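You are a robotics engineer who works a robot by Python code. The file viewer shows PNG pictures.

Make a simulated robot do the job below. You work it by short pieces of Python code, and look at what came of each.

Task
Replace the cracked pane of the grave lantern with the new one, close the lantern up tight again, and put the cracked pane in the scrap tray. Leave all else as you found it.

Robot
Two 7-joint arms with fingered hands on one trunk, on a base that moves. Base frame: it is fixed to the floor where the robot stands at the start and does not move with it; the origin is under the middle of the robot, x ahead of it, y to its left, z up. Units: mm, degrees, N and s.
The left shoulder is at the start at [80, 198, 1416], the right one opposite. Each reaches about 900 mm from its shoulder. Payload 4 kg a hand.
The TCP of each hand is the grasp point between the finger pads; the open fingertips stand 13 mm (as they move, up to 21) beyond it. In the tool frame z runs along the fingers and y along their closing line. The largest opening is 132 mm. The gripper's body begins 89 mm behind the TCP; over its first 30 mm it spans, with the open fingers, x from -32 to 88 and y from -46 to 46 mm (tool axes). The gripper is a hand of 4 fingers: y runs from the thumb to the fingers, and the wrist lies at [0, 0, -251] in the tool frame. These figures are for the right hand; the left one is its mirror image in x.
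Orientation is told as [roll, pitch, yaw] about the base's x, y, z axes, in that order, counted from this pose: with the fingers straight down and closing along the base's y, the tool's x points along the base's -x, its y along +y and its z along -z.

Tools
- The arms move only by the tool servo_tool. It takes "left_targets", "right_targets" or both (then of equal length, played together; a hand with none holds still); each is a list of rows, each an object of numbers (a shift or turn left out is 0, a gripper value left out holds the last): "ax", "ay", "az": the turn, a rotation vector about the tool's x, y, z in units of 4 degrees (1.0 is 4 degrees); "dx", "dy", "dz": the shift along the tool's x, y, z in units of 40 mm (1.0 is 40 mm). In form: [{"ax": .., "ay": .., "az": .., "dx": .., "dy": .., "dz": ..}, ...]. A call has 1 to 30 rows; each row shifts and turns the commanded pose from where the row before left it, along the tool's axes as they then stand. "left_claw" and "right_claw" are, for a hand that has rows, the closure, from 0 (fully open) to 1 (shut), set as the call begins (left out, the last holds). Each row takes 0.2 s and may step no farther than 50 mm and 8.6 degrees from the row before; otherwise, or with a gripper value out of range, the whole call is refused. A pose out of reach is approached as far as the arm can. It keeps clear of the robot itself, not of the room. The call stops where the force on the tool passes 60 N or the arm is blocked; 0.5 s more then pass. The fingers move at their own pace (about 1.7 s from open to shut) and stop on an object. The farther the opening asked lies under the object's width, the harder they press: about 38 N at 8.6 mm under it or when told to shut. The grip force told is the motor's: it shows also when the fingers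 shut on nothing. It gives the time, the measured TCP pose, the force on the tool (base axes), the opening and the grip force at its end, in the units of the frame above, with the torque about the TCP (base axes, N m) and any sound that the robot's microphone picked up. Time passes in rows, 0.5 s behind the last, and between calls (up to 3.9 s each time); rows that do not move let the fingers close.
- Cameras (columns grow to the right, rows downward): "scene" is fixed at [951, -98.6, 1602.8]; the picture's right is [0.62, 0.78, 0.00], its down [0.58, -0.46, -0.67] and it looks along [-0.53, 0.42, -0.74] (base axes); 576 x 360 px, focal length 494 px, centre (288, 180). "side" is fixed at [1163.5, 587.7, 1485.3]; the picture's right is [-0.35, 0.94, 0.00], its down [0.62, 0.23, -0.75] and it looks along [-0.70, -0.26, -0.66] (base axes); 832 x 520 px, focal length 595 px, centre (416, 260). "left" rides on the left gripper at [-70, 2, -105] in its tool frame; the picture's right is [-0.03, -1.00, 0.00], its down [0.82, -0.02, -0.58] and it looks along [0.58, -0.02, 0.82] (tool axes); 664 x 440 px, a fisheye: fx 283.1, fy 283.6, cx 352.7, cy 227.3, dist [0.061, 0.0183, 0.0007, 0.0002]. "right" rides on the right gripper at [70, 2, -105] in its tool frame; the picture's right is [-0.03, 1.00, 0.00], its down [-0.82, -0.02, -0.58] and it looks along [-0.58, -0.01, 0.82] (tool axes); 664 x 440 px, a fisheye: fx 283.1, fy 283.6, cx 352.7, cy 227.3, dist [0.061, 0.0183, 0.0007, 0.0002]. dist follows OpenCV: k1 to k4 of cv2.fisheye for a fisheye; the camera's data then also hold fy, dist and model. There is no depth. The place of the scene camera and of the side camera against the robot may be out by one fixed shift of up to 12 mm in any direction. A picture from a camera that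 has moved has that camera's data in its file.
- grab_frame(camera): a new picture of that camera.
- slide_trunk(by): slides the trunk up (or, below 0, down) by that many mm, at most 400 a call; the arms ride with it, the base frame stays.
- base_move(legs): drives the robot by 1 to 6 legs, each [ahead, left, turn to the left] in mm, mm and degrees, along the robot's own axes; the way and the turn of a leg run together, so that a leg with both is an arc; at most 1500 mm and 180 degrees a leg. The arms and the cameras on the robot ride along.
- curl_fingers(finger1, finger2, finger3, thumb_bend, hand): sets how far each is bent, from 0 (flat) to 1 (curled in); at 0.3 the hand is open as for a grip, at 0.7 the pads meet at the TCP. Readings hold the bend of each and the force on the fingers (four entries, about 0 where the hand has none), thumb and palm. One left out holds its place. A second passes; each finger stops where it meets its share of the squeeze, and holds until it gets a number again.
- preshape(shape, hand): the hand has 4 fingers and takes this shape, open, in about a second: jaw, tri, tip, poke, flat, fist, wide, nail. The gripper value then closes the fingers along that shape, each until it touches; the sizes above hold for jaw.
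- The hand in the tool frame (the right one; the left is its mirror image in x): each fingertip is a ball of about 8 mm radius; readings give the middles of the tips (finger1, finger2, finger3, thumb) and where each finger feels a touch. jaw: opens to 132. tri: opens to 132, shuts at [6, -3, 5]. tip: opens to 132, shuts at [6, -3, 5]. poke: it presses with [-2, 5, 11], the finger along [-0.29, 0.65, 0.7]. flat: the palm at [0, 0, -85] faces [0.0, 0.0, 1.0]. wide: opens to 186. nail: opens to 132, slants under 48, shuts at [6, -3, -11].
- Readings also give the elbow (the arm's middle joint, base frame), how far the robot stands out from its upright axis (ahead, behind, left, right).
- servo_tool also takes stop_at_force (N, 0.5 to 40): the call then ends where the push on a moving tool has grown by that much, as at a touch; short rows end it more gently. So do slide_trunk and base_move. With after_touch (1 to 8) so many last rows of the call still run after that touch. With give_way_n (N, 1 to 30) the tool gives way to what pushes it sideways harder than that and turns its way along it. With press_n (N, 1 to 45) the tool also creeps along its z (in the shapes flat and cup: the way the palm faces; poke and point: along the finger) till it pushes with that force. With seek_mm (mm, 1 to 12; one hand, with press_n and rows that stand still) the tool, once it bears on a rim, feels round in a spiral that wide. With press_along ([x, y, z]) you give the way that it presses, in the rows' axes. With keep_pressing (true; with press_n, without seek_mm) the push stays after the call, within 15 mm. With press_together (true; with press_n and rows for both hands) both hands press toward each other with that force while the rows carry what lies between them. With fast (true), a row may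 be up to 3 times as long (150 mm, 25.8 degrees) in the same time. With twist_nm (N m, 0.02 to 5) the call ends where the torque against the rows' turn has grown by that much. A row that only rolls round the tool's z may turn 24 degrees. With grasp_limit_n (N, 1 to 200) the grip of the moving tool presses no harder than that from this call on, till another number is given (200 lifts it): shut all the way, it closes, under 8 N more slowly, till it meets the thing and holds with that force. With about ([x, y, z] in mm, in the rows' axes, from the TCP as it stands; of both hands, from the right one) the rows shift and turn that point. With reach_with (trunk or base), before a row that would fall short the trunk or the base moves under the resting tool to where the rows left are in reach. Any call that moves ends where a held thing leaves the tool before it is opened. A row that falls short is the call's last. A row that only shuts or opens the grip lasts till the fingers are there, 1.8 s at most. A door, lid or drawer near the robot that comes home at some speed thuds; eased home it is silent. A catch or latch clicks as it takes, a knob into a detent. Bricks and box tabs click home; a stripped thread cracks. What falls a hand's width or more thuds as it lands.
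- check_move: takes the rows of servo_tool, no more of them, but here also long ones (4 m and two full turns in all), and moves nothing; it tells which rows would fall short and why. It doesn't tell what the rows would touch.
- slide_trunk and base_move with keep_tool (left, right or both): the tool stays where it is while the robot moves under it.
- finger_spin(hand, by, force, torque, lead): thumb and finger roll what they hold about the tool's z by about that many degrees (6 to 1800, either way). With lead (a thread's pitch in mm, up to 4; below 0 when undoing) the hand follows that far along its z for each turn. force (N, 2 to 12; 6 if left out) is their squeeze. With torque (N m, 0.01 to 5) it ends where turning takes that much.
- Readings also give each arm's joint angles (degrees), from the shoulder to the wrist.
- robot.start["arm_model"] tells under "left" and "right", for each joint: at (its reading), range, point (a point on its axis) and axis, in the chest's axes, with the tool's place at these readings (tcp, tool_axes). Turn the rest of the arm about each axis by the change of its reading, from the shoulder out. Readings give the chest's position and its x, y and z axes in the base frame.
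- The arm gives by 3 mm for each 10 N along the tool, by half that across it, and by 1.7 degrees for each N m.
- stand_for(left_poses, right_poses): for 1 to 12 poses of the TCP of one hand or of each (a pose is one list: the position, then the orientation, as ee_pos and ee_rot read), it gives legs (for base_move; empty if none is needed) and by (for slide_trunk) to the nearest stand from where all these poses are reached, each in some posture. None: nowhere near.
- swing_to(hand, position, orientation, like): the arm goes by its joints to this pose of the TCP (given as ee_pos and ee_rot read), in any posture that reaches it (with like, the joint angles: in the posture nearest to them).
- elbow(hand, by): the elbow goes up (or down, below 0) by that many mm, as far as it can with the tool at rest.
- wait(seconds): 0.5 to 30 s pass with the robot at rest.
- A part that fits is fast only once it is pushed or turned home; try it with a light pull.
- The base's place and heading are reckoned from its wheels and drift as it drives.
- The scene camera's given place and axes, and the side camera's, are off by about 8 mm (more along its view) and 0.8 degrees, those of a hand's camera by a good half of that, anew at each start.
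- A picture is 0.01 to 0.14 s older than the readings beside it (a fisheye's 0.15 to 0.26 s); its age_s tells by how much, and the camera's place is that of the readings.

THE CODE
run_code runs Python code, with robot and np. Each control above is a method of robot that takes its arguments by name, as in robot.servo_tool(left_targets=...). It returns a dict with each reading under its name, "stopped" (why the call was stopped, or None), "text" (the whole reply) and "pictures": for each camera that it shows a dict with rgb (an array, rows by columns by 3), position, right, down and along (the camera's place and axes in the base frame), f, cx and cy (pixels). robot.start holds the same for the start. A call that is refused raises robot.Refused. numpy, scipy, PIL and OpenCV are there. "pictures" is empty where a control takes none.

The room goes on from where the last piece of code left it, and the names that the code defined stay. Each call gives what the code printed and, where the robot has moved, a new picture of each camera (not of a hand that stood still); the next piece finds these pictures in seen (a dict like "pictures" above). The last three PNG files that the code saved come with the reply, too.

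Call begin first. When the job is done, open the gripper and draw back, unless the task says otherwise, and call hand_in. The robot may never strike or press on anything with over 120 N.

Request:
begin()

```text
The code runs in /workdir/runs/start0.
clock: 0.0
left_ee_pos: [361.9, 348.8, 988.2]
left_ee_rot: [0.1, 0.1, 0.0]
left_force: [-0.3, 1.0, -0.1]
left_wrist_torque: [0.0, 0.02, 0.02]
left_gripper_width: 132.1
left_grip_force: 0.1
left_shape: jaw
left_bend: [0.3, 0.3, 0.3, 0.3]
left_finger forces: [0.0, 0.0, 0.0, 0.1, 0.1, 0.0]
left_fingertips: [[-18.0, 74.3, 5.3], [18.1, 74.1, 5.1], [17.7, -73.4, 5.2], [-18.6, -73.4, 5.3]]
left_joint angles: [28.0, -36.6, 70.1, 78.2, 58.2, -145.6, 120.1]
left_elbow: [97.0, 205.6, 1159.0]
right_ee_pos: [318.3, -28.0, 1070.6]
right_ee_rot: [-0.1, 0.0, 0.1]
right_force: [-0.9, 0.4, -0.4]
right_wrist_torque: [-0.05, -0.03, 0.02]
right_gripper_width: 132.1
right_grip_force: 0.0
right_shape: jaw
right_bend: [0.3, 0.3, 0.3, 0.3]
right_finger forces: [0.1, 0.1, 0.0, 0.1, 0.0, 0.1]
right_fingertips: [[18.0, 73.6, 4.8], [-18.0, 73.9, 5.1], [-17.7, -73.5, 4.3], [18.0, -74.1, 4.5]]
right_joint angles: [-35.6, -52.5, 93.3, 77.2, 105.8, 163.9, 51.4]
right_elbow: [84.6, -196.7, 1211.4]
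trunk travel left (down, up): [-825.0, 15.0]
robot x, y, heading: [3.5, 2.7, -0.1]
stands out: [458.0, 275.0, 432.0, 356.0]
chest position: [1.0, -0.4, 1416.2]
chest axes: [[1.0, 0.0, -0.0009], [0.0, 1.0, -0.0005], [0.0009, 0.0005, 1.0]]
at 0 s; pictures: scene, right, left, side
```

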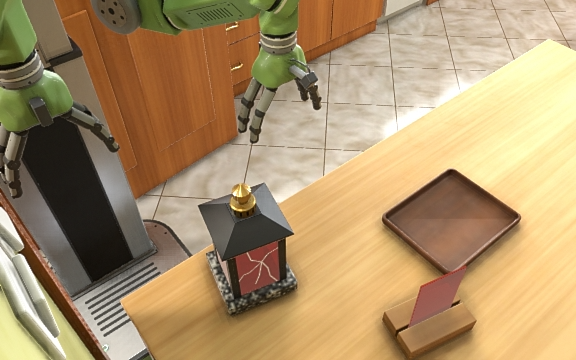

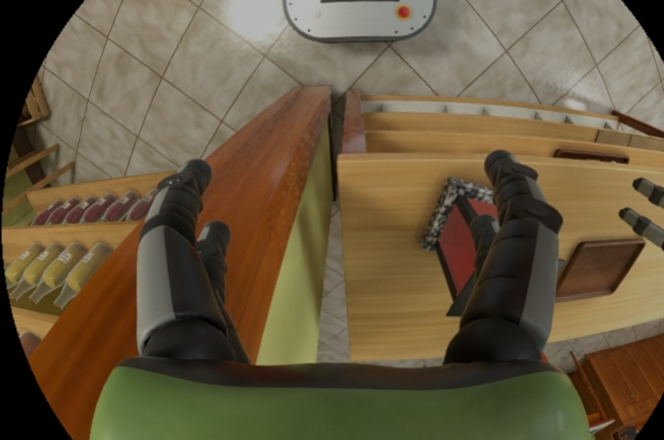

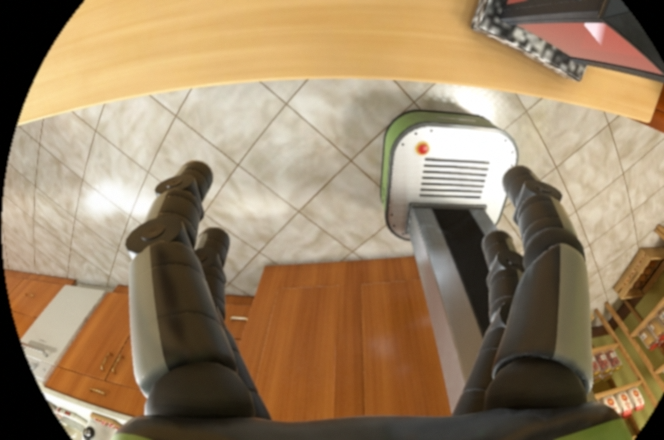

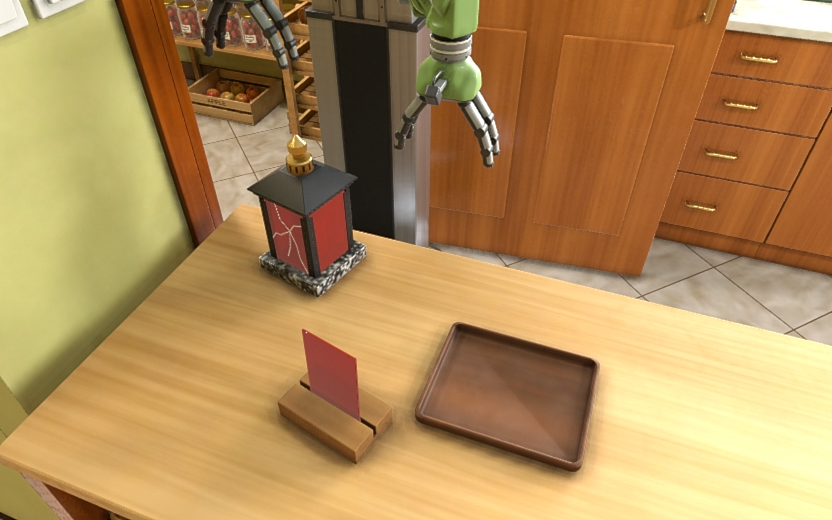

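```python
import numpy as np, cv2
from PIL import Image
st=robot.start
print(st.keys())
for k,v in st['pictures'].items():
    print(k,{a:(b if a!='rgb' else b.shape) for a,b in v.items()})
def crop(p,box,scale,name):
    im=Image.fromarray(np.asarray(p['rgb']).astype(np.uint8)).crop(box)
    im=im.resize((int(im.width*scale),int(im.height*scale)),Image.LANCZOS); im.save(name)
crop(st['pictures']['scene'],(180,165,320,325),6,'a.png')
crop(st['pictures']['side'],(230,120,390,305),5.5,'b.png')
crop(st['pictures']['side'],(260,310,420,475),5.5,'c.png')
print(st['arm_model'])
```

```text
dict_keys(['stopped', 'text', 'clock', 'left_ee_pos', 'left_ee_rot', 'left_force', 'left_wrist_torque', 'left_gripper_width', 'left_grip_force', 'left_shape', 'left_bend', 'left_finger forces', 'left_fingertips', 'left_joint angles', 'left_elbow', 'right_ee_pos', 'right_ee_rot', 'right_force', 'right_wrist_torque', 'right_gripper_width', 'right_grip_force', 'right_shape', 'right_bend', 'right_finger forces', 'right_fingertips', 'right_joint angles', 'right_elbow', 'trunk travel left (down, up)', 'robot x, y, heading', 'stands out', 'chest position', 'chest axes', 'pictures', 'arm_model'])
scene {'position': array([ 951. ,  -98.6, 1602.8]), 'right': array([0.6209, 0.7839, 0.    ]), 'down': array([ 0.5799, -0.4593, -0.6728]), 'along': array([-0.5274,  0.4177, -0.7398]), 'f': 494.5, 'cx': 288.0, 'cy': 180.0, 'age_s': 0.041, 'rgb': (360, 576, 3)}
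right {'position': array([ 249. ,  -25.7, 1174.3]), 'right': array([ 2.530e-02,  9.997e-01, -1.000e-04]), 'down': array([ 0.8162, -0.0207,  0.5775]), 'along': array([ 0.5773, -0.0147, -0.8165]), 'f': 283.1, 'cx': 352.7, 'cy': 227.3, 'fy': 283.6, 'dist': array([0.061 , 0.0183, 0.0007, 0.0002]), 'model': 'fisheye', 'age_s': 0.191, 'rgb': (440, 664, 3)}
left {'position': array([ 432.7,  349.1, 1093.9]), 'right': array([ 2.450e-02, -9.997e-01, -9.000e-04]), 'down': array([-0.8154, -0.0206,  0.5786]), 'along': array([-0.5785, -0.0134, -0.8156]), 'f': 283.1, 'cx': 352.7, 'cy': 227.3, 'fy': 283.6, 'dist': array([0.061 , 0.0183, 0.0007, 0.0002]), 'model': 'fisheye', 'age_s': 0.252, 'rgb': (440, 664, 3)}
side {'position': array([1163.5,  587.7, 1485.3]), 'right': array([-0.3472,  0.9378,  0.    ]), 'down': array([ 0.6204,  0.2297, -0.7499]), 'along': array([-0.7033, -0.2603, -0.6616]), 'f': 595.3, 'cx': 416.0, 'cy': 260.0, 'age_s': 0.038, 'rgb': (520, 832, 3)}
{'left': {'at': [28.03, -36.57, 70.07, 78.21, 58.15, -145.58, 120.12], 'range': [[-107.0, 107.0], [-66.0, 124.0], [-26.0, 95.0], [2.0, 147.0], [-164.0, 164.0], [-164.0, 164.0], [-172.0, 172.0]], 'point': [[78.6, 196.8, 100.4], [78.7, 196.8, 0.3], [-9.5, 149.9, -134.7], [99.0, 207.6, -254.7], [190.8, 256.5, -251.9], [360.9, 347.1, -175.0], [361.0, 347.2, -245.0]], 'axis': [[-0.0009, -0.0005, 1.0], [0.4699, -0.8827, 0.0], [0.4699, -0.8827, 0.0], [0.4699, -0.8827, 0.0], [-0.8198, -0.4364, -0.3709], [-0.4361, -0.7498, 0.4976], [-0.0018, -0.0024, 1.0]], 'slides': [False, False, False, False, False, False, False], 'tcp': [361.3, 347.7, -426.3], 'tool_axes': [[-1.0, 0.0009, -0.0018], [0.0009, 1.0, 0.0024], [0.0018, 0.0024, -1.0]]}, 'right': {'at': [-35.58, -52.51, 93.33, 77.23, 105.82, 163.87, 51.4], 'range': [[-107.0, 107.0], [-66.0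, 124.0], [-26.0, 95.0], [2.0, 147.0], [-164.0, 164.0], [-164.0, 164.0], [-172.0, 172.0]], 'point': [[78.6, -198.3, 100.2], [78.7, -198.2, 0.1], [-29.6, -275.7, -102.2], [82.0, -195.9, -205.6], [165.8, -135.9, -191.4], [314.6, -29.4, -93.7], [314.7, -29.4, -163.7]], 'axis': [[0.0009, 0.0005, -1.0], [0.5819, -0.8133, 0.0001], [0.5819, -0.8133, 0.0001], [0.5819, -0.8133, 0.0001], [0.7173, 0.5133, 0.4711], [0.5407, 0.677, -0.4992], [0.001, 0.0005, -1.0]], 'slides': [False, False, False, False, False, False, False], 'tcp': [314.9, -29.3, -345.0], 'tool_axes': [[-1.0, 0.0, -0.001], [0.0, 1.0, 0.0005], [0.001, 0.0005, -1.0]]}}
at 0 s; pictures: a.png, b.png, c.png
```

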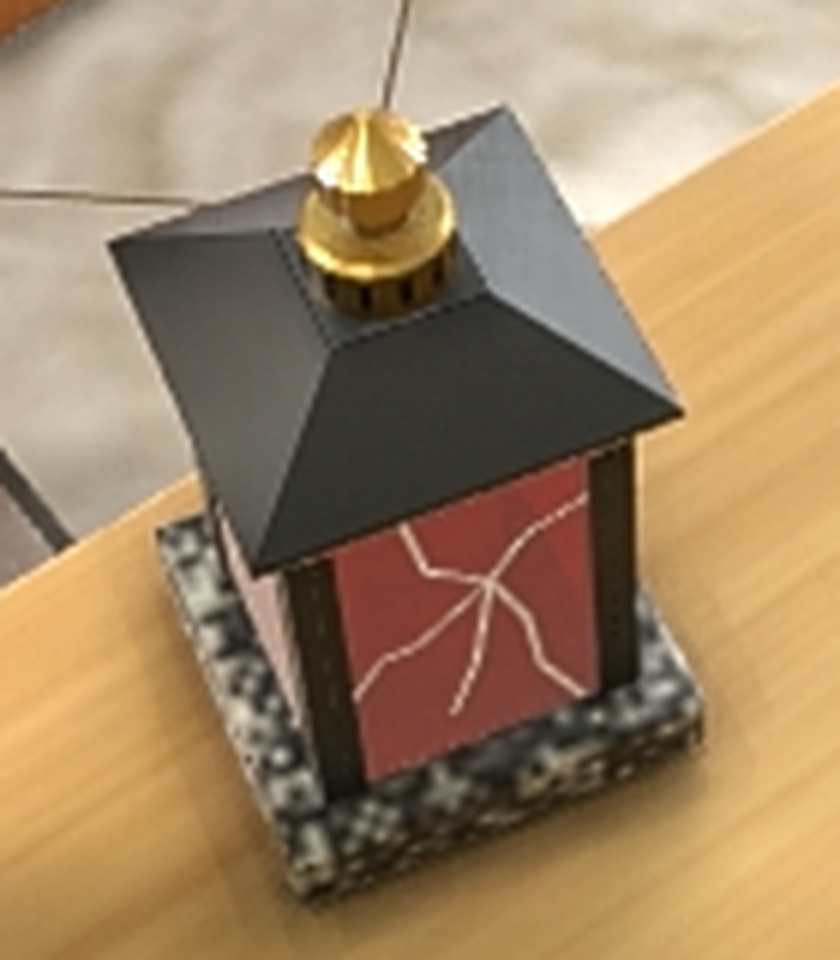

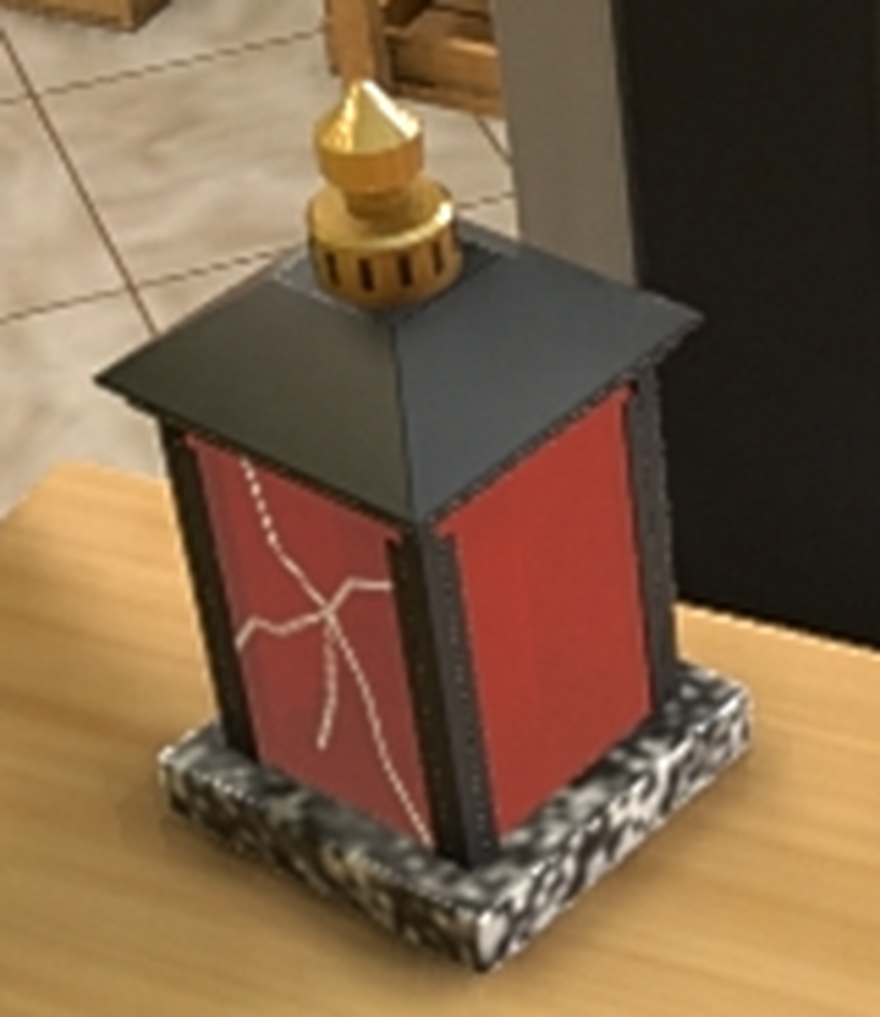

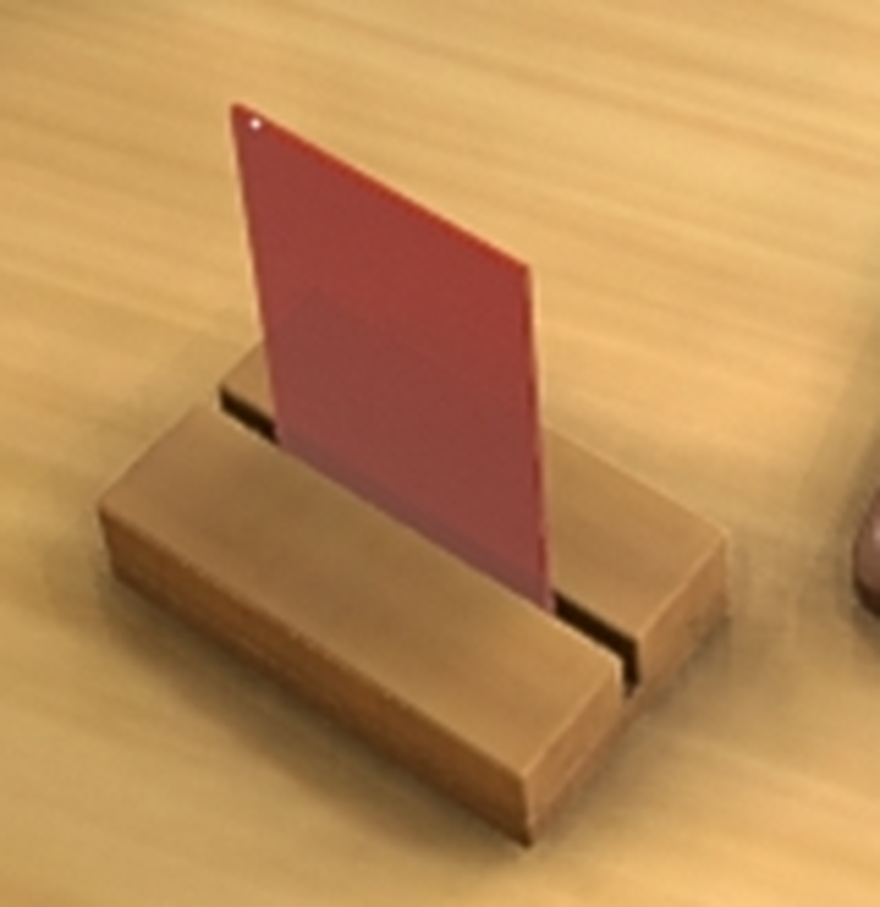

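```python
from scipy.spatial.transform import Rotation as Rot
np.set_printoptions(precision=1,suppress=True,linewidth=150)
def ray(p,u,v):
    if p.get('model')=='fisheye':
        K=np.array([[p['f'],0,p['cx']],[0,p['fy'],p['cy']],[0,0,1.]])
        xd=(u-p['cx'])/p['f']; yd=(v-p['cy'])/p['fy']; td=np.hypot(xd,yd); k=p['dist']
        t=td
        for i in range(20):
            f=t*(1+k[0]*t**2+k[1]*t**4+k[2]*t**6+k[3]*t**8)-td
            df=1+3*k[0]*t**2+5*k[1]*t**4+7*k[2]*t**6+9*k[3]*t**8
            t-=f/df
        s=np.sin(t)/max(td,1e-9)
        d=np.array(p['right'])*xd*s+np.array(p['down'])*yd*s+np.array(p['along'])*np.cos(t)
    else:
        d=np.array(p['right'])*(u-p['cx'])/p['f']+np.array(p['down'])*(v-p['cy'])/p['f']+np.array(p['along'])
    return np.array(p['position'],float),d/np.linalg.norm(d)
def proj(p,X):
    X=np.atleast_2d(np.array(X,float))-np.array(p['position'])
    x=X@np.array(p['right']);y=X@np.array(p['down']);z=X@np.array(p['along'])
    if p.get('model')=='fisheye':
        r=np.hypot(x,y);t=np.arctan2(r,z);k=p['dist']
        td=t*(1+k[0]*t**2+k[1]*t**4+k[2]*t**6+k[3]*t**8)
        return np.c_[p['cx']+p['f']*td*x/np.maximum(r,1e-9),p['cy']+p['fy']*td*y/np.maximum(r,1e-9)]
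    return np.c_[p['cx']+p['f']*x/z,p['cy']+p['f']*y/z]
def tri(obs):
    A=np.zeros((3,3));b=np.zeros(3);rs=[]
    for p,u,v in obs:
        o,d=ray(p,u,v);M=np.eye(3)-np.outer(d,d);A+=M;b+=M@o;rs.append((o,M))
    X=np.linalg.solve(A,b)
    return X,[round(float(np.linalg.norm(M@(X-o))),1) for o,M in rs]
def onz(p,u,v,z):
    o,d=ray(p,u,v);return o+d*(z-o[2])/d[2]
S=st['pictures']['scene'];D=st['pictures']['side']
a=lambda x,y:(S,180+x/6,165+y/6)
b=lambda x,y:(D,230+x/5.5,120+y/5.5)
c=lambda x,y:(D,260+x/5.5,310+y/5.5)
for n,o in dict(tip=[a(365,112),b(365,80)],roofA=[a(255,572),b(97,380)],roofB=[a(683,410),b(417,522)],roofC=[a(503,105),b(703,317)],
   topA=[a(333,347),b(272,277)],topB=[a(490,292),b(395,320)],
   baseAt=[a(297,868),b(160,757)],baseBt=[a(702,705),b(483,922)],baseBb=[a(697,750),b(485,968)],crack=[a(490,582),b(328,612)],
   paneL=[(S,420,287),c(234,103)],paneR=[(S,466,266),c(528,266)],tray1=[(S,451,169),(D,599,361)],tray2=[(S,522,217),(D,579,467)],tray3=[(S,382,219),(D,456,322)],
   tablecorner=[(S,121,299),(D,242,204)]).items():
    print(n,*tri(o))
crop(S,(370,155,530,360),4.5,'a.png')
crop(st['pictures']['right'],(400,140,664,330),4,'b.png')
crop(st['pictures']['left'],(450,0,664,130),5,'c.png')
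```

```text
tip [ 510.2  158.1 1048.2] [6.0, 6.0]
roofA [555.1  85.2 963.7] [7.3, 7.3]
roofB [585.2 201.3 966.7] [7.1, 7.1]
roofC [466.9 229.7 963.8] [6.0, 6.0]
topA [528.2 130.5 991.9] [6.3, 6.3]
topB [538.5 173.4 993.2] [7.4, 7.4]
baseAt [560.8  79.1 826.4] [9.5, 9.5]
baseBt [591.3 204.3 826.1] [9.8, 9.8]
baseBb [592.  201.8 805.8] [11.2, 11.2]
crack [561.9 151.5 904.8] [7.9, 7.9]
paneL [770.3 293.3 953.1] [7.8, 7.8]
paneR [791.3 373.4 957.2] [7.2, 7.2]
tray1 [585.9 640.7 829. ] [6.9, 6.9]
tray2 [760.5 638.9 836. ] [6.5, 6.5]
tray3 [583.5 430.3 823.3] [10.0, 10.0]
tablecorner [408.  -57.4 798.2] [8.8, 8.8]
at 0 s; pictures: a.png, b.png, c.png
```

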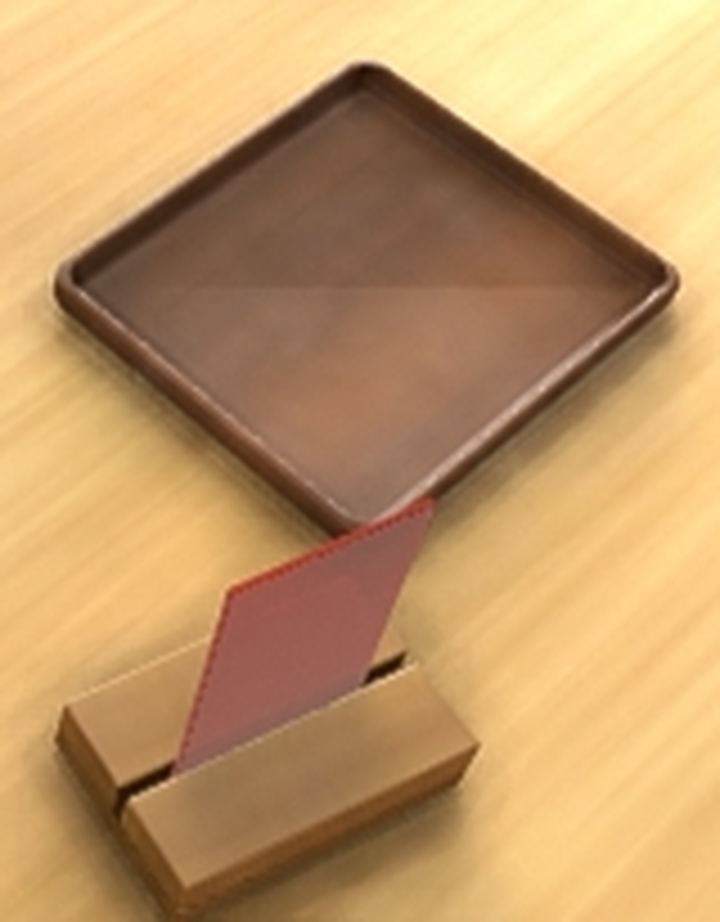

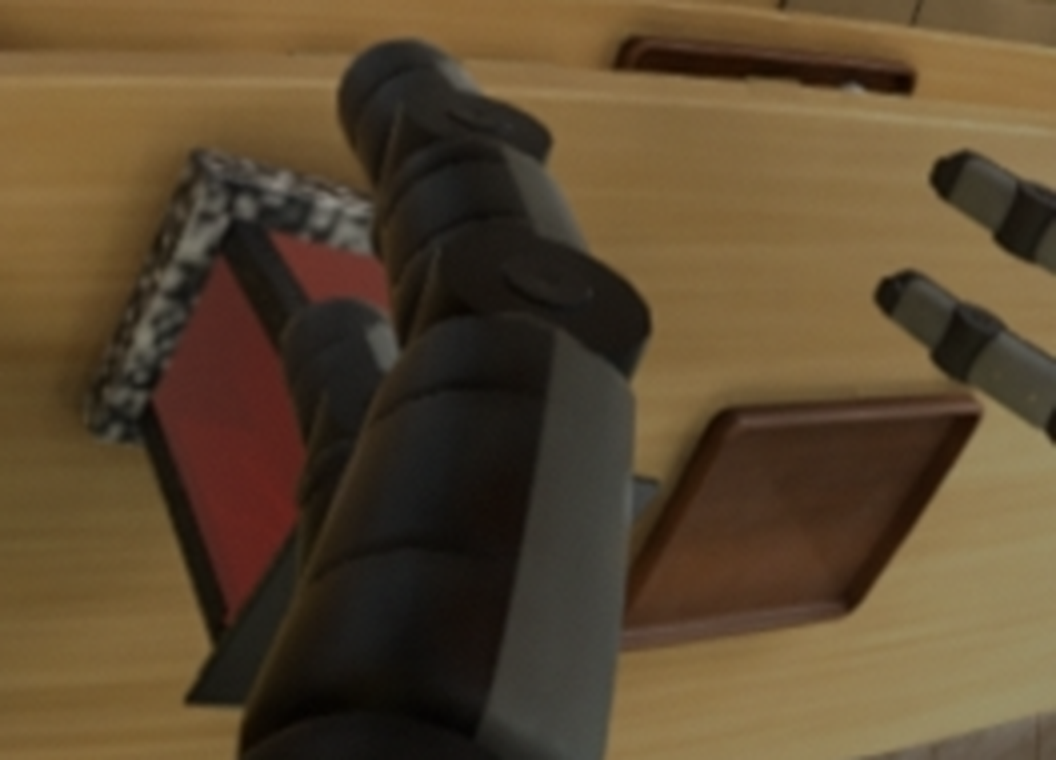

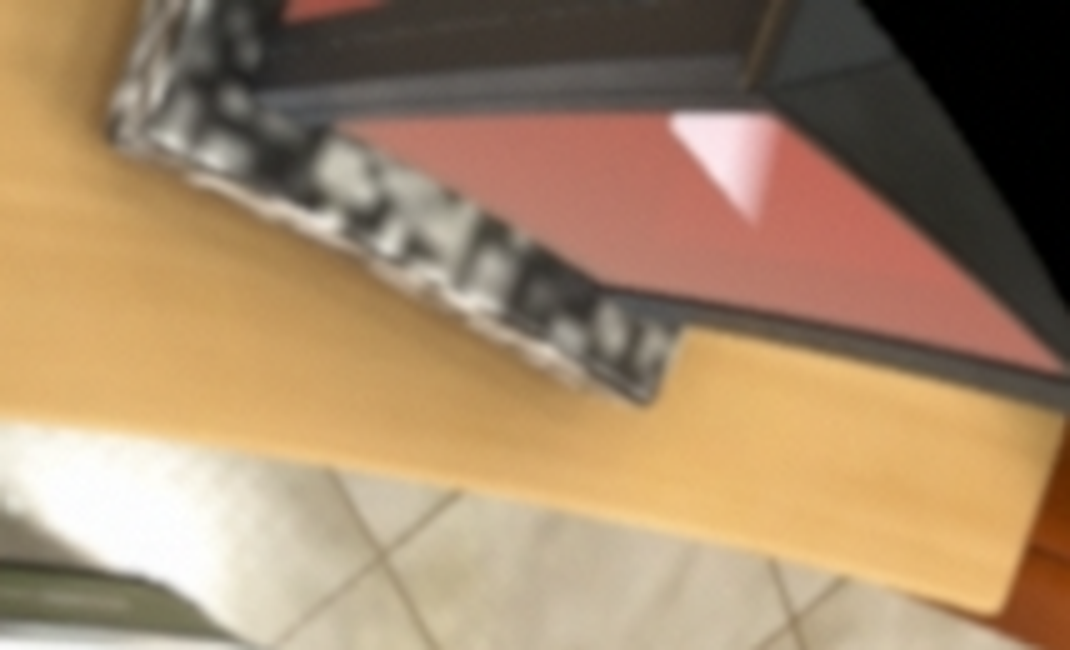

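```python
R0=np.diag([-1.,1,-1])
def RM(rpy): return Rot.from_euler('xyz',rpy,degrees=True).as_matrix()@R0
def RPY(R): return Rot.from_matrix(R@R0.T).as_euler('xyz',degrees=True)
last=dict(st)
def upd(r):
    global last
    for k,v in r.items():
        if k!='pictures': last[k]=v
    return r
def pose(h='left'): return np.array(last[h+'_ee_pos'],float),RM(last[h+'_ee_rot'])
def mkrows(p0,Ra,p1,Rb,step=30,astep=6,n=None):
    p1=np.array(p1,float)
    rv=Rot.from_matrix(Ra.T@Rb).as_rotvec()
    if n is None: n=int(max(1,np.ceil(np.linalg.norm(p1-p0)/step),np.ceil(np.degrees(np.linalg.norm(rv))/astep)))
    rows=[];R=Ra.copy()
    for i in range(n):
        d=R.T@(p1-p0)/n/40;a_=np.degrees(rv)/n/4
        rows.append(dict(dx=float(d[0]),dy=float(d[1]),dz=float(d[2]),ax=float(a_[0]),ay=float(a_[1]),az=float(a_[2])))
        R=R@Rot.from_rotvec(rv/n).as_matrix()
    return rows
def show(r,h='left'):
    print('t',r.get('clock'),'stop:',r.get('stopped'),'pos',r[h+'_ee_pos'],'rot',r[h+'_ee_rot'],'F',r[h+'_force'],'T',r[h+'_wrist_torque'],'w',r[h+'_gripper_width'],'g',r[h+'_grip_force'],'ff',r[h+'_finger forces'])
    for l in r['text'].split('\n'):
        if any(w in l.lower() for w in ['sound','click','thud','heard','short','crack','touch']): print('   >>',l)
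def chk(p,rpy,h='left'):
    p0,Ra=pose(h);rows=mkrows(p0,Ra,p,RM(rpy),step=45,astep=8)
    r=robot.check_move(**{h+'_targets':rows[:30]});return r['text']
def go(p,rpy=None,h='left',step=30,astep=6,claw=None,quiet=False,**kw):
    p0,Ra=pose(h);Rb=Ra if rpy is None else (RM(rpy) if np.ndim(rpy)==1 else rpy)
    rows=mkrows(p0,Ra,p,Rb,step,astep)
    if claw is not None: kw[h+'_claw']=claw
    for i in range(0,len(rows),30):
        r=upd(robot.servo_tool(**{h+'_targets':rows[i:i+30]},**kw))
        if r['stopped']: break
    if not quiet: show(r,h)
    return r
views=[]
def snap(cam='left',tag=''):
    r=robot.grab_frame(camera=cam);p=dict(r['pictures'][cam])
    if cam in('left','right'):
        p['tp'],p['tR']=pose(cam);p['cam']=cam
    p['tag']=tag;views.append(p);return p
def save(p,name,scale=1.5,box=None):
    h,w=p['rgb'].shape[:2];crop(p,box or (0,0,w,h),scale,name)
r=go([380,348,1130],[0,0,0])
print(r['text'])
print(chk([600,160,1130],[0,0,-14]))
```

```text
t 1.8 stop: None pos [374.5, 348.5, 1081.5] rot [0.1, -0.6, -0.2] F [0.0, 0.3, 0.0] T [0.02, 0.03, -0.03] w 132.1 g 0.0 ff [0.0, 0.0, 0.0, 0.1, 0.0, 0.0]
   >> left hand out of reach, approached as far as the arm can: row 4 (row 4: joint 3, 6 at its end (1 is at the shoulder); short by 21.0 mm and 0.0 degrees)
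clock: 1.8
left_ee_pos: [374.5, 348.5, 1081.5]
left_ee_rot: [0.1, -0.6, -0.2]
left_force: [0.0, 0.3, 0.0]
left_wrist_torque: [0.02, 0.03, -0.03]
left_gripper_width: 132.1
left_grip_force: 0.0
left_shape: jaw
left_bend: [0.3, 0.3, 0.3, 0.3]
left_finger forces: [0.0, 0.0, 0.0, 0.1, 0.0, 0.0]
left_fingertips: [[-18.0, 74.3, 5.3], [18.1, 74.1, 5.1], [17.7, -73.4, 5.2], [-18.6, -73.4, 5.3]]
left_joint angles: [27.2, -42.3, 94.9, 66.1, 74.1, -163.6, 136.7]
left_elbow: [117.9, 218.2, 1216.4]
left hand out of reach, approached as far as the arm can: row 4 (row 4: joint 3, 6 at its end (1 is at the shoulder); short by 21.0 mm and 0.0 degrees)
right_ee_pos: [318.3, -27.9, 1070.9]
right_ee_rot: [-0.1, 0.1, 0.1]
right_force: [-0.3, -0.7, -0.1]
right_wrist_torque: [0.02, -0.01, 0.02]
right_gripper_width: 132.1
right_grip_force: 0.0
right_shape: jaw
right_bend: [0.3, 0.3, 0.3, 0.3]
right_finger forces: [0.0, 0.0, 0.0, 0.1, 0.1, 0.0]
right_fingertips: [[18.0, 73.6, 4.8], [-18.0, 73.9, 5.1], [-17.7, -73.5, 4.3], [18.0, -74.1, 4.5]]
right_joint angles: [-35.6, -52.5, 93.6, 77.0, 105.7, 164.0, 51.3]
right_elbow: [82.4, -197.4, 1211.6]
left joints allow a turn about the tool's z of: [310.0, -30.0]
trunk travel left (down, up): [-825.0, 15.0]
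robot x, y, heading: [3.5, 2.7, -0.1]
stands out: [468.0, 275.0, 432.0, 356.0]
chest position: [0.9, -0.5, 1416.1]
chest axes: [[1.0, 0.0, -0.0009], [0.0, 1.0, -0.0004], [0.0009, 0.0004, 1.0]]
every row is in reach
left fingertips at the last pose, as now bent (base frame): [[634.0, 228.0, 1124.0], [599.0, 237.0, 1124.0], [564.0, 93.0, 1124.0], [599.0, 85.0, 1124.0]]
at 2 s; pictures: scene, left, side
```

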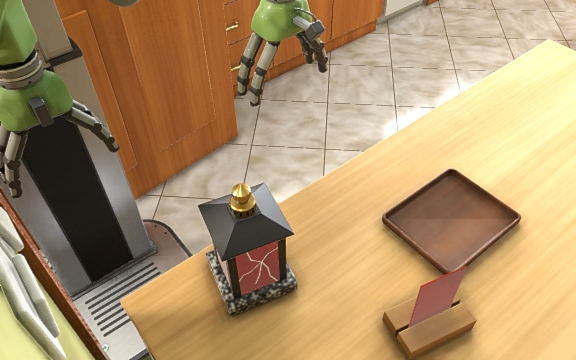

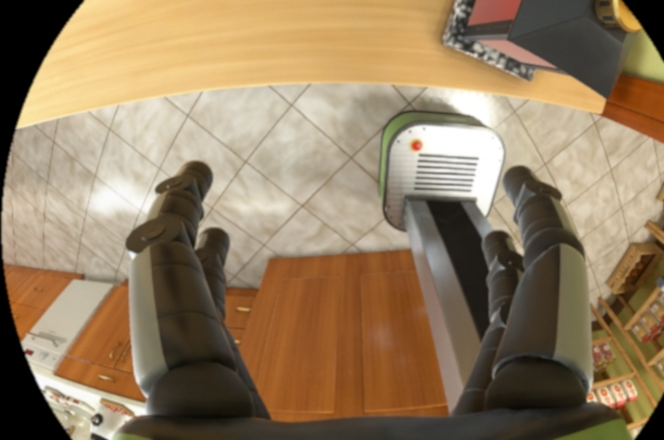

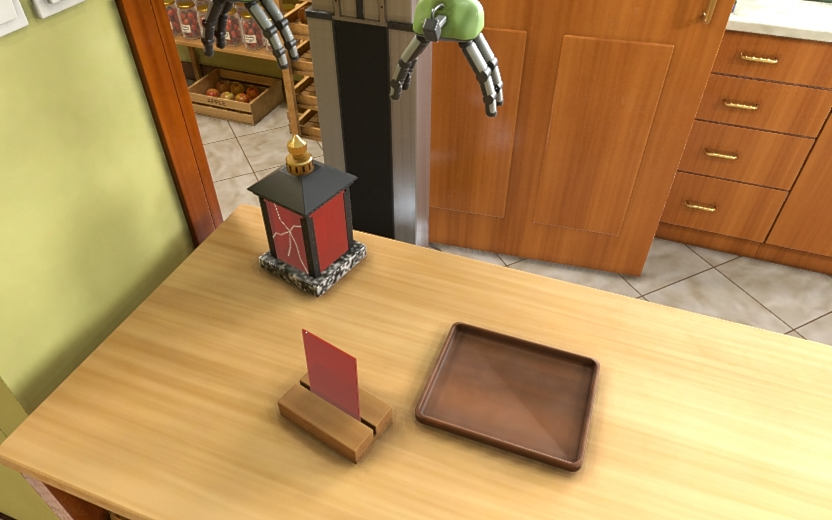

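```python
from scipy.optimize import least_squares
AM=st['arm_model']
def fk(q,h='left',chest=None):
    m=AM[h];R=np.eye(3);t=np.zeros(3);pts=[]
    for i in range(7):
        ax=np.array(m['axis'][i]);ax=ax/np.linalg.norm(ax);pt=np.array(m['point'][i])
        pts.append(R@pt+t)
        Ri=Rot.from_rotvec(ax*np.radians(q[i]-m['at'][i])).as_matrix()
        t=R@(pt-Ri@pt)+t;R=R@Ri
    C=np.array(last['chest axes']).T;c0=np.array(last['chest position']) if chest is None else np.array(chest)
    return C@(R@np.array(m['tcp'])+t)+c0,C@R@np.array(m['tool_axes']).T,[C@p+c0 for p in pts]
print(fk(last['left_joint angles'])[:2],last['left_ee_pos'])
def ik(p,R,h='left',q0=None,margin=2,chest=None):
    rg=np.array(AM[h]['range']);q0=np.array(last[h+'_joint angles'] if q0 is None else q0,float)
    q0=np.clip(q0,rg[:,0]+margin+.01,rg[:,1]-margin-.01)
    def f(q):
        P,Q,_=fk(q,h,chest);return np.r_[P-p,np.degrees(Rot.from_matrix(Q.T@R).as_rotvec())*5,(q-q0)*0.003]
    s=least_squares(f,q0,bounds=(rg[:,0]+margin,rg[:,1]-margin))
    return s.x,np.linalg.norm(s.fun[:6])
for p,rpy in [([511,158,1025],[0,0,-104]),([511,158,1080],[0,0,-104]),([511,158,1130],[0,0,-104]),([555,147,945],[0,0,-104]),([555,147,1090],[0,0,-104]),([555,147,1130],[0,0,-104]),([780,333,940],[0,0,-104]),([780,333,1100],[0,0,-104]),([672,535,900],[0,0,-104]),([520,400,870],[0,0,-104])]:
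    q,e=ik(np.array(p),RM(rpy));print(p,rpy,q,round(e,1))
```

```text
(array([ 373.7,  346.8, 1082.3]), array([[-1.,  0.,  0.],
       [ 0.,  1.,  0.],
       [-0.,  0., -1.]])) [374.5, 348.5, 1081.5]
[511, 158, 1025] [0, 0, -104] [  -5.1   -1.8   51.4   68.    72.4 -162.    63.5] 0.0
[511, 158, 1080] [0, 0, -104] [  -5.1   -8.1   76.6   49.1   72.4 -162.    63.5] 0.0
[511, 158, 1130] [0, 0, -104] [  -5.1   -8.2   93.    32.9   72.4 -162.    63.5] 1.3
[555, 147, 945] [0, 0, -104] [  -5.9    7.    42.6   52.3   45.5 -127.6   37.4] 0.0
[555, 147, 1090] [0, 0, -104] [  -5.9    6.8   65.2   45.5   72.4 -162.    64.4] 0.0
[555, 147, 1130] [0, 0, -104] [  -5.9    7.    78.4   32.2   72.4 -162.    64.4] 0.0
[780, 333, 940] [0, 0, -104] [ 11.   71.2 -12.1  18.8  23.1 -80.8  -2. ] 78.8
[780, 333, 1100] [0, 0, -104] [  11.    84.4  -12.1   18.8   31.5 -101.6    6.5] 52.6
[672, 535, 900] [0, 0, -104] [ 29.8  67.5 -12.1  18.8  22.1 -78.2 -21.6] 66.8
[520, 400, 870] [0, 0, -104] [  24.8   12.3   32.7   44.6   35.  -109.    -3.8] 0.0
at 2 s; pictures: none, as the robot has not moved
```

```python
Rc=st['pictures']['right'];Lc=st['pictures']['left']
for n,(u,v) in dict(basefront=(360,41),baseR=(290,20),baseL=(432,20),frame1=(330,86),frame2=(296,87),leg=(350,90),leg2=(362,92)).items(): print(n,onz(Rc,u,v,0),onz(Rc,u,v,200))
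print(onz(Rc,338,154,805),onz(Rc,600,160,805))
for u,v in [(450,112),(380,200),(390,125),(515,135)]: print(onz(Lc,u,v,0),onz(Lc,u,v,200))
P=[[511,158,1025,0,0,-104],[511,158,1090,0,0,-104],[555,147,945,0,0,-104],[555,147,1100,0,0,-104],[780,333,940,0,0,-104],[780,333,1000,0,0,-104],[672,535,900,0,0,-104]]
r=robot.stand_for(left_poses=P);print(r['text'])
for dx,dy,dz in [(0,0,-100),(0,0,-200),(50,0,-100),(50,50,-100),(70,0,-100),(70,100,-100),(70,100,-50),(70,100,0),(90,100,-50),(70,150,-50)]:
    print(dx,dy,dz,[round(ik(np.array(p[:3]),RM(p[3:]),chest=np.array([1+dx,dy,1416+dz]))[1]) for p in P])
```

```text
basefront [222.1   2.4   0. ] [226.7  -2.4 200. ]
baseR [ 127.6 -256.8    0. ] [ 148.3 -217.4  200. ]
baseL [135.7 274.9   0. ] [155.  223.7 200. ]
frame1 [ 393.4 -119.3    0. ] [ 368.8 -103.4  200. ]
frame2 [ 389.2 -255.7    0. ] [ 365.3 -216.5  200. ]
leg [412.4 -40.6   0. ] [384.6 -38.1 200. ]
leg2 [421.6   6.9   0. ] [392.2   1.4 200. ]
[386.6 -49.4 805. ] [382.3 386.7 805. ]
[217.7 -35.4   0. ] [257.   34.9 200. ]
[-191.3  213.2    0. ] [-77.2 238.  200. ]
[148.1 197.8   0. ] [200.2 225.5 200. ]
[ 154.1 -346.6    0. ] [ 205.  -219.4  200. ]
legs: [[75.0, 300.0, 0.0], [0.0, 0.0, -30.0]]
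by: 0.0
0 0 -100 [0, 38, 0, 2, 59, 52, 42]
0 0 -200 [52, 78, 0, 50, 50, 51, 29]
50 0 -100 [25, 71, 0, 47, 22, 16, 10]
50 50 -100 [21, 67, 0, 39, 16, 9, 0]
70 0 -100 [31, 78, 0, 63, 7, 1, 0]
70 100 -100 [23, 69, 0, 44, 0, 0, 0]
70 100 -50 [0, 34, 0, 15, 6, 0, 0]
70 100 0 [0, 0, 0, 0, 18, 4, 0]
90 100 -50 [0, 41, 0, 27, 0, 0, 0]
70 150 -50 [0, 24, 0, 0, 6, 0, 0]
at 2 s; pictures: scene, side
```

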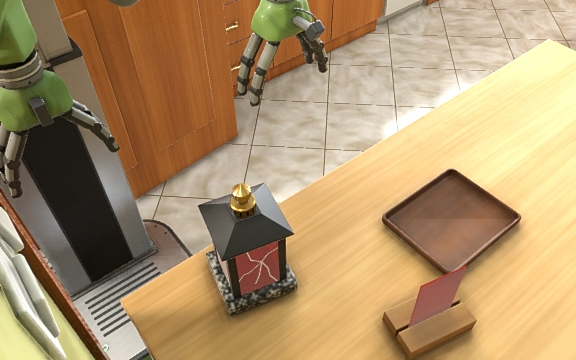

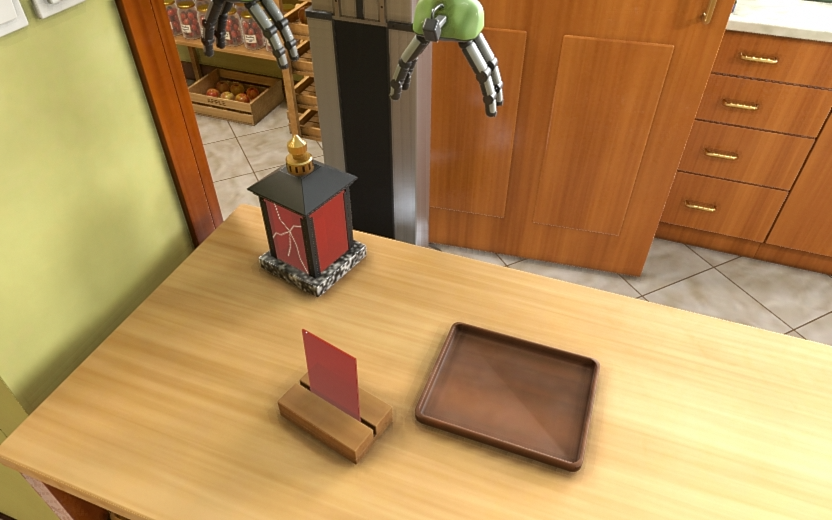

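```python
r=upd(robot.base_move(legs=[[0,200,0]]));print(r['text'])
print(chk([290,40,1030],[0,0,0],'right'))
for dx,dy,dz in [(100,200,0),(110,200,0),(110,200,-40),(120,200,0)]:
    print(dx,dy,dz,[round(ik(np.array(p[:3]),RM(p[3:]),chest=np.array([1+dx,dy,1416+dz]))[1]) for p in P])
```

```text
clock: 4.1
left_ee_pos: [373.6, 551.5, 1080.9]
left_ee_rot: [0.0, -0.5, 0.3]
left_force: [-0.1, 0.4, -0.2]
left_wrist_torque: [-0.02, 0.03, 0.01]
left_gripper_width: 132.1
left_grip_force: 0.2
left_shape: jaw
left_bend: [0.3, 0.3, 0.3, 0.3]
left_finger forces: [0.1, 0.0, 0.0, 0.1, 0.0, 0.0]
left_fingertips: [[-18.0, 74.3, 5.3], [18.1, 74.1, 5.1], [17.7, -73.4, 5.2], [-18.6, -73.4, 5.3]]
left_joint angles: [27.3, -42.3, 94.9, 66.0, 74.1, -163.6, 136.7]
left_elbow: [116.3, 415.5, 1217.2]
right_ee_pos: [316.0, 174.3, 1070.0]
right_ee_rot: [-0.1, 0.1, 0.4]
right_force: [0.2, 0.0, 0.7]
right_wrist_torque: [-0.02, 0.01, -0.01]
right_gripper_width: 132.1
right_grip_force: 0.1
right_shape: jaw
right_bend: [0.3, 0.3, 0.3, 0.3]
right_finger forces: [0.0, 0.0, 0.1, 0.0, 0.0, 0.0]
right_fingertips: [[18.0, 73.6, 4.8], [-18.0, 73.9, 5.1], [-17.7, -73.5, 4.3], [18.0, -74.1, 4.5]]
right_joint angles: [-35.6, -52.5, 93.6, 77.0, 105.7, 164.0, 51.3]
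right_elbow: [83.7, 5.0, 1209.7]
trunk travel left (down, up): [-825.0, 15.0]
robot x, y, heading: [1.0, 201.7, 0.3]
stands out: [468.0, 275.0, 434.0, 354.0]
chest position: [1.7, 200.7, 1414.7]
chest axes: [[1.0, 0.0055, -0.001], [-0.0055, 1.0, -0.0022], [0.001, 0.0022, 1.0]]
every row is in reach
right fingertips at the last pose, as now bent (base frame): [[272.0, 112.0, 1026.0], [308.0, 112.0, 1026.0], [308.0, -36.0, 1026.0], [272.0, -36.0, 1026.0]]
100 200 0 [0, 0, 0, 0, 0, 0, 0]
110 200 0 [0, 0, 0, 0, 0, 0, 0]
110 200 -40 [0, 20, 0, 1, 0, 0, 0]
120 200 0 [0, 0, 0, 0, 0, 0, 0]
at 4 s; pictures: scene, right, left, side
```

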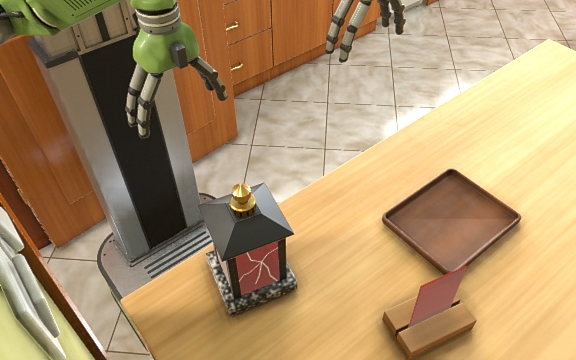

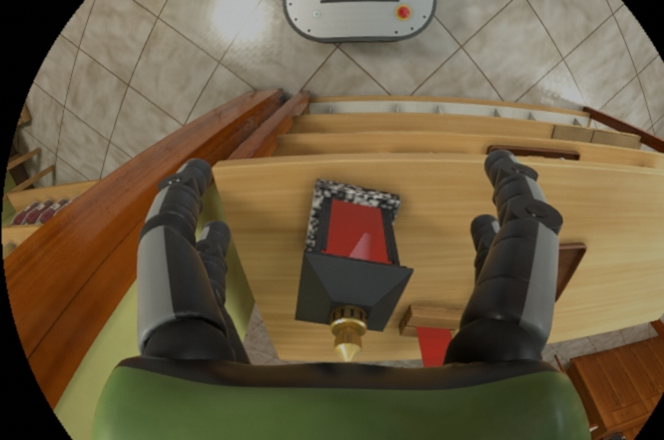

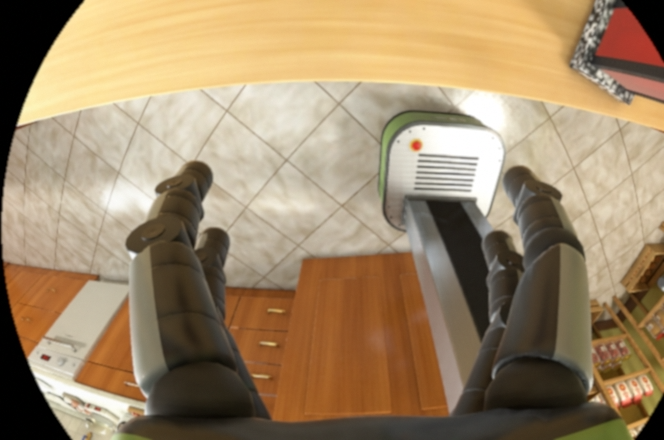

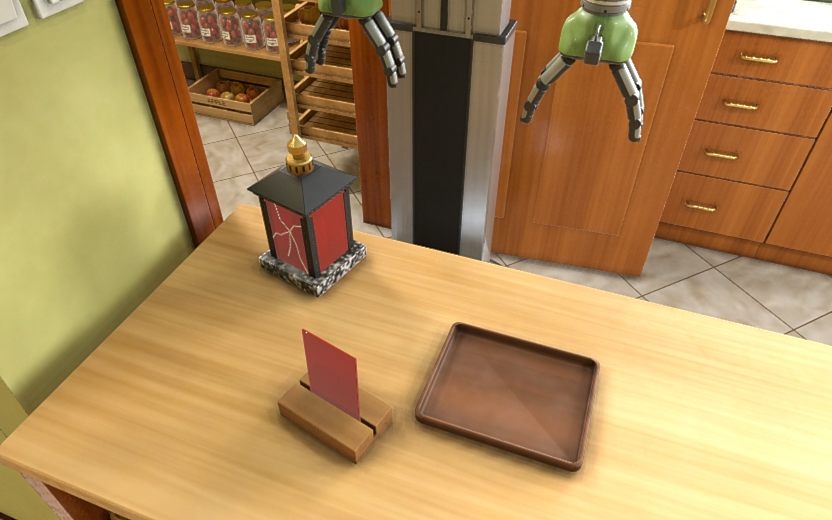

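```python
p=snap('right','pre');save(p,'a.png',5,(280,160,460,380))
r=go([260,50,1020],[0,0,0],'right')
r=upd(robot.base_move(legs=[[110,0,0]]));print(r['text'])
```

```text
t 5.7 stop: None pos [261.6, 47.5, 1017.2] rot [0.2, -0.3, -0.1] F [-0.2, 0.3, 0.4] T [-0.01, 0.0, 0.0] w 132.1 g 0.1 ff [0.0, 0.0, 0.0, 0.0, 0.0, 0.0]
clock: 7.6
left_ee_pos: [489.3, 548.9, 1080.4]
left_ee_rot: [0.1, -0.4, 0.2]
left_force: [-0.3, 0.3, -0.1]
left_wrist_torque: [0.0, 0.01, 0.01]
left_gripper_width: 132.1
left_grip_force: 0.0
left_shape: jaw
left_bend: [0.3, 0.3, 0.3, 0.3]
left_finger forces: [0.0, 0.0, 0.0, 0.1, 0.1, 0.0]
left_fingertips: [[-18.0, 74.3, 5.3], [18.1, 74.1, 5.1], [17.7, -73.4, 5.2], [-18.6, -73.4, 5.3]]
left_joint angles: [27.2, -42.3, 94.9, 66.0, 74.1, -163.6, 136.7]
left_elbow: [230.4, 416.4, 1219.1]
right_ee_pos: [377.1, 48.1, 1015.5]
right_ee_rot: [0.0, 0.0, -0.1]
right_force: [-0.4, 0.9, 0.1]
right_wrist_torque: [0.01, 0.01, -0.01]
right_gripper_width: 132.1
right_grip_force: 0.0
right_shape: jaw
right_bend: [0.3, 0.3, 0.3, 0.3]
right_finger forces: [0.0, 0.0, 0.0, 0.0, 0.1, 0.0]
right_fingertips: [[18.0, 73.6, 4.8], [-18.0, 73.9, 5.1], [-17.7, -73.5, 4.3], [18.0, -74.1, 4.5]]
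right_joint angles: [-13.9, -65.6, 68.4, 110.5, 118.9, 149.1, 43.2]
right_elbow: [90.1, -22.3, 1183.0]
trunk travel left (down, up): [-825.0, 15.0]
robot x, y, heading: [115.3, 198.9, 0.3]
stands out: [470.0, 275.0, 432.0, 298.0]
chest position: [116.2, 199.6, 1415.6]
chest axes: [[1.0, 0.0046, -0.0026], [-0.0046, 1.0, -0.0002], [0.0026, 0.0002, 1.0]]
at 8 s; pictures: scene, right, left, side, a.png
```

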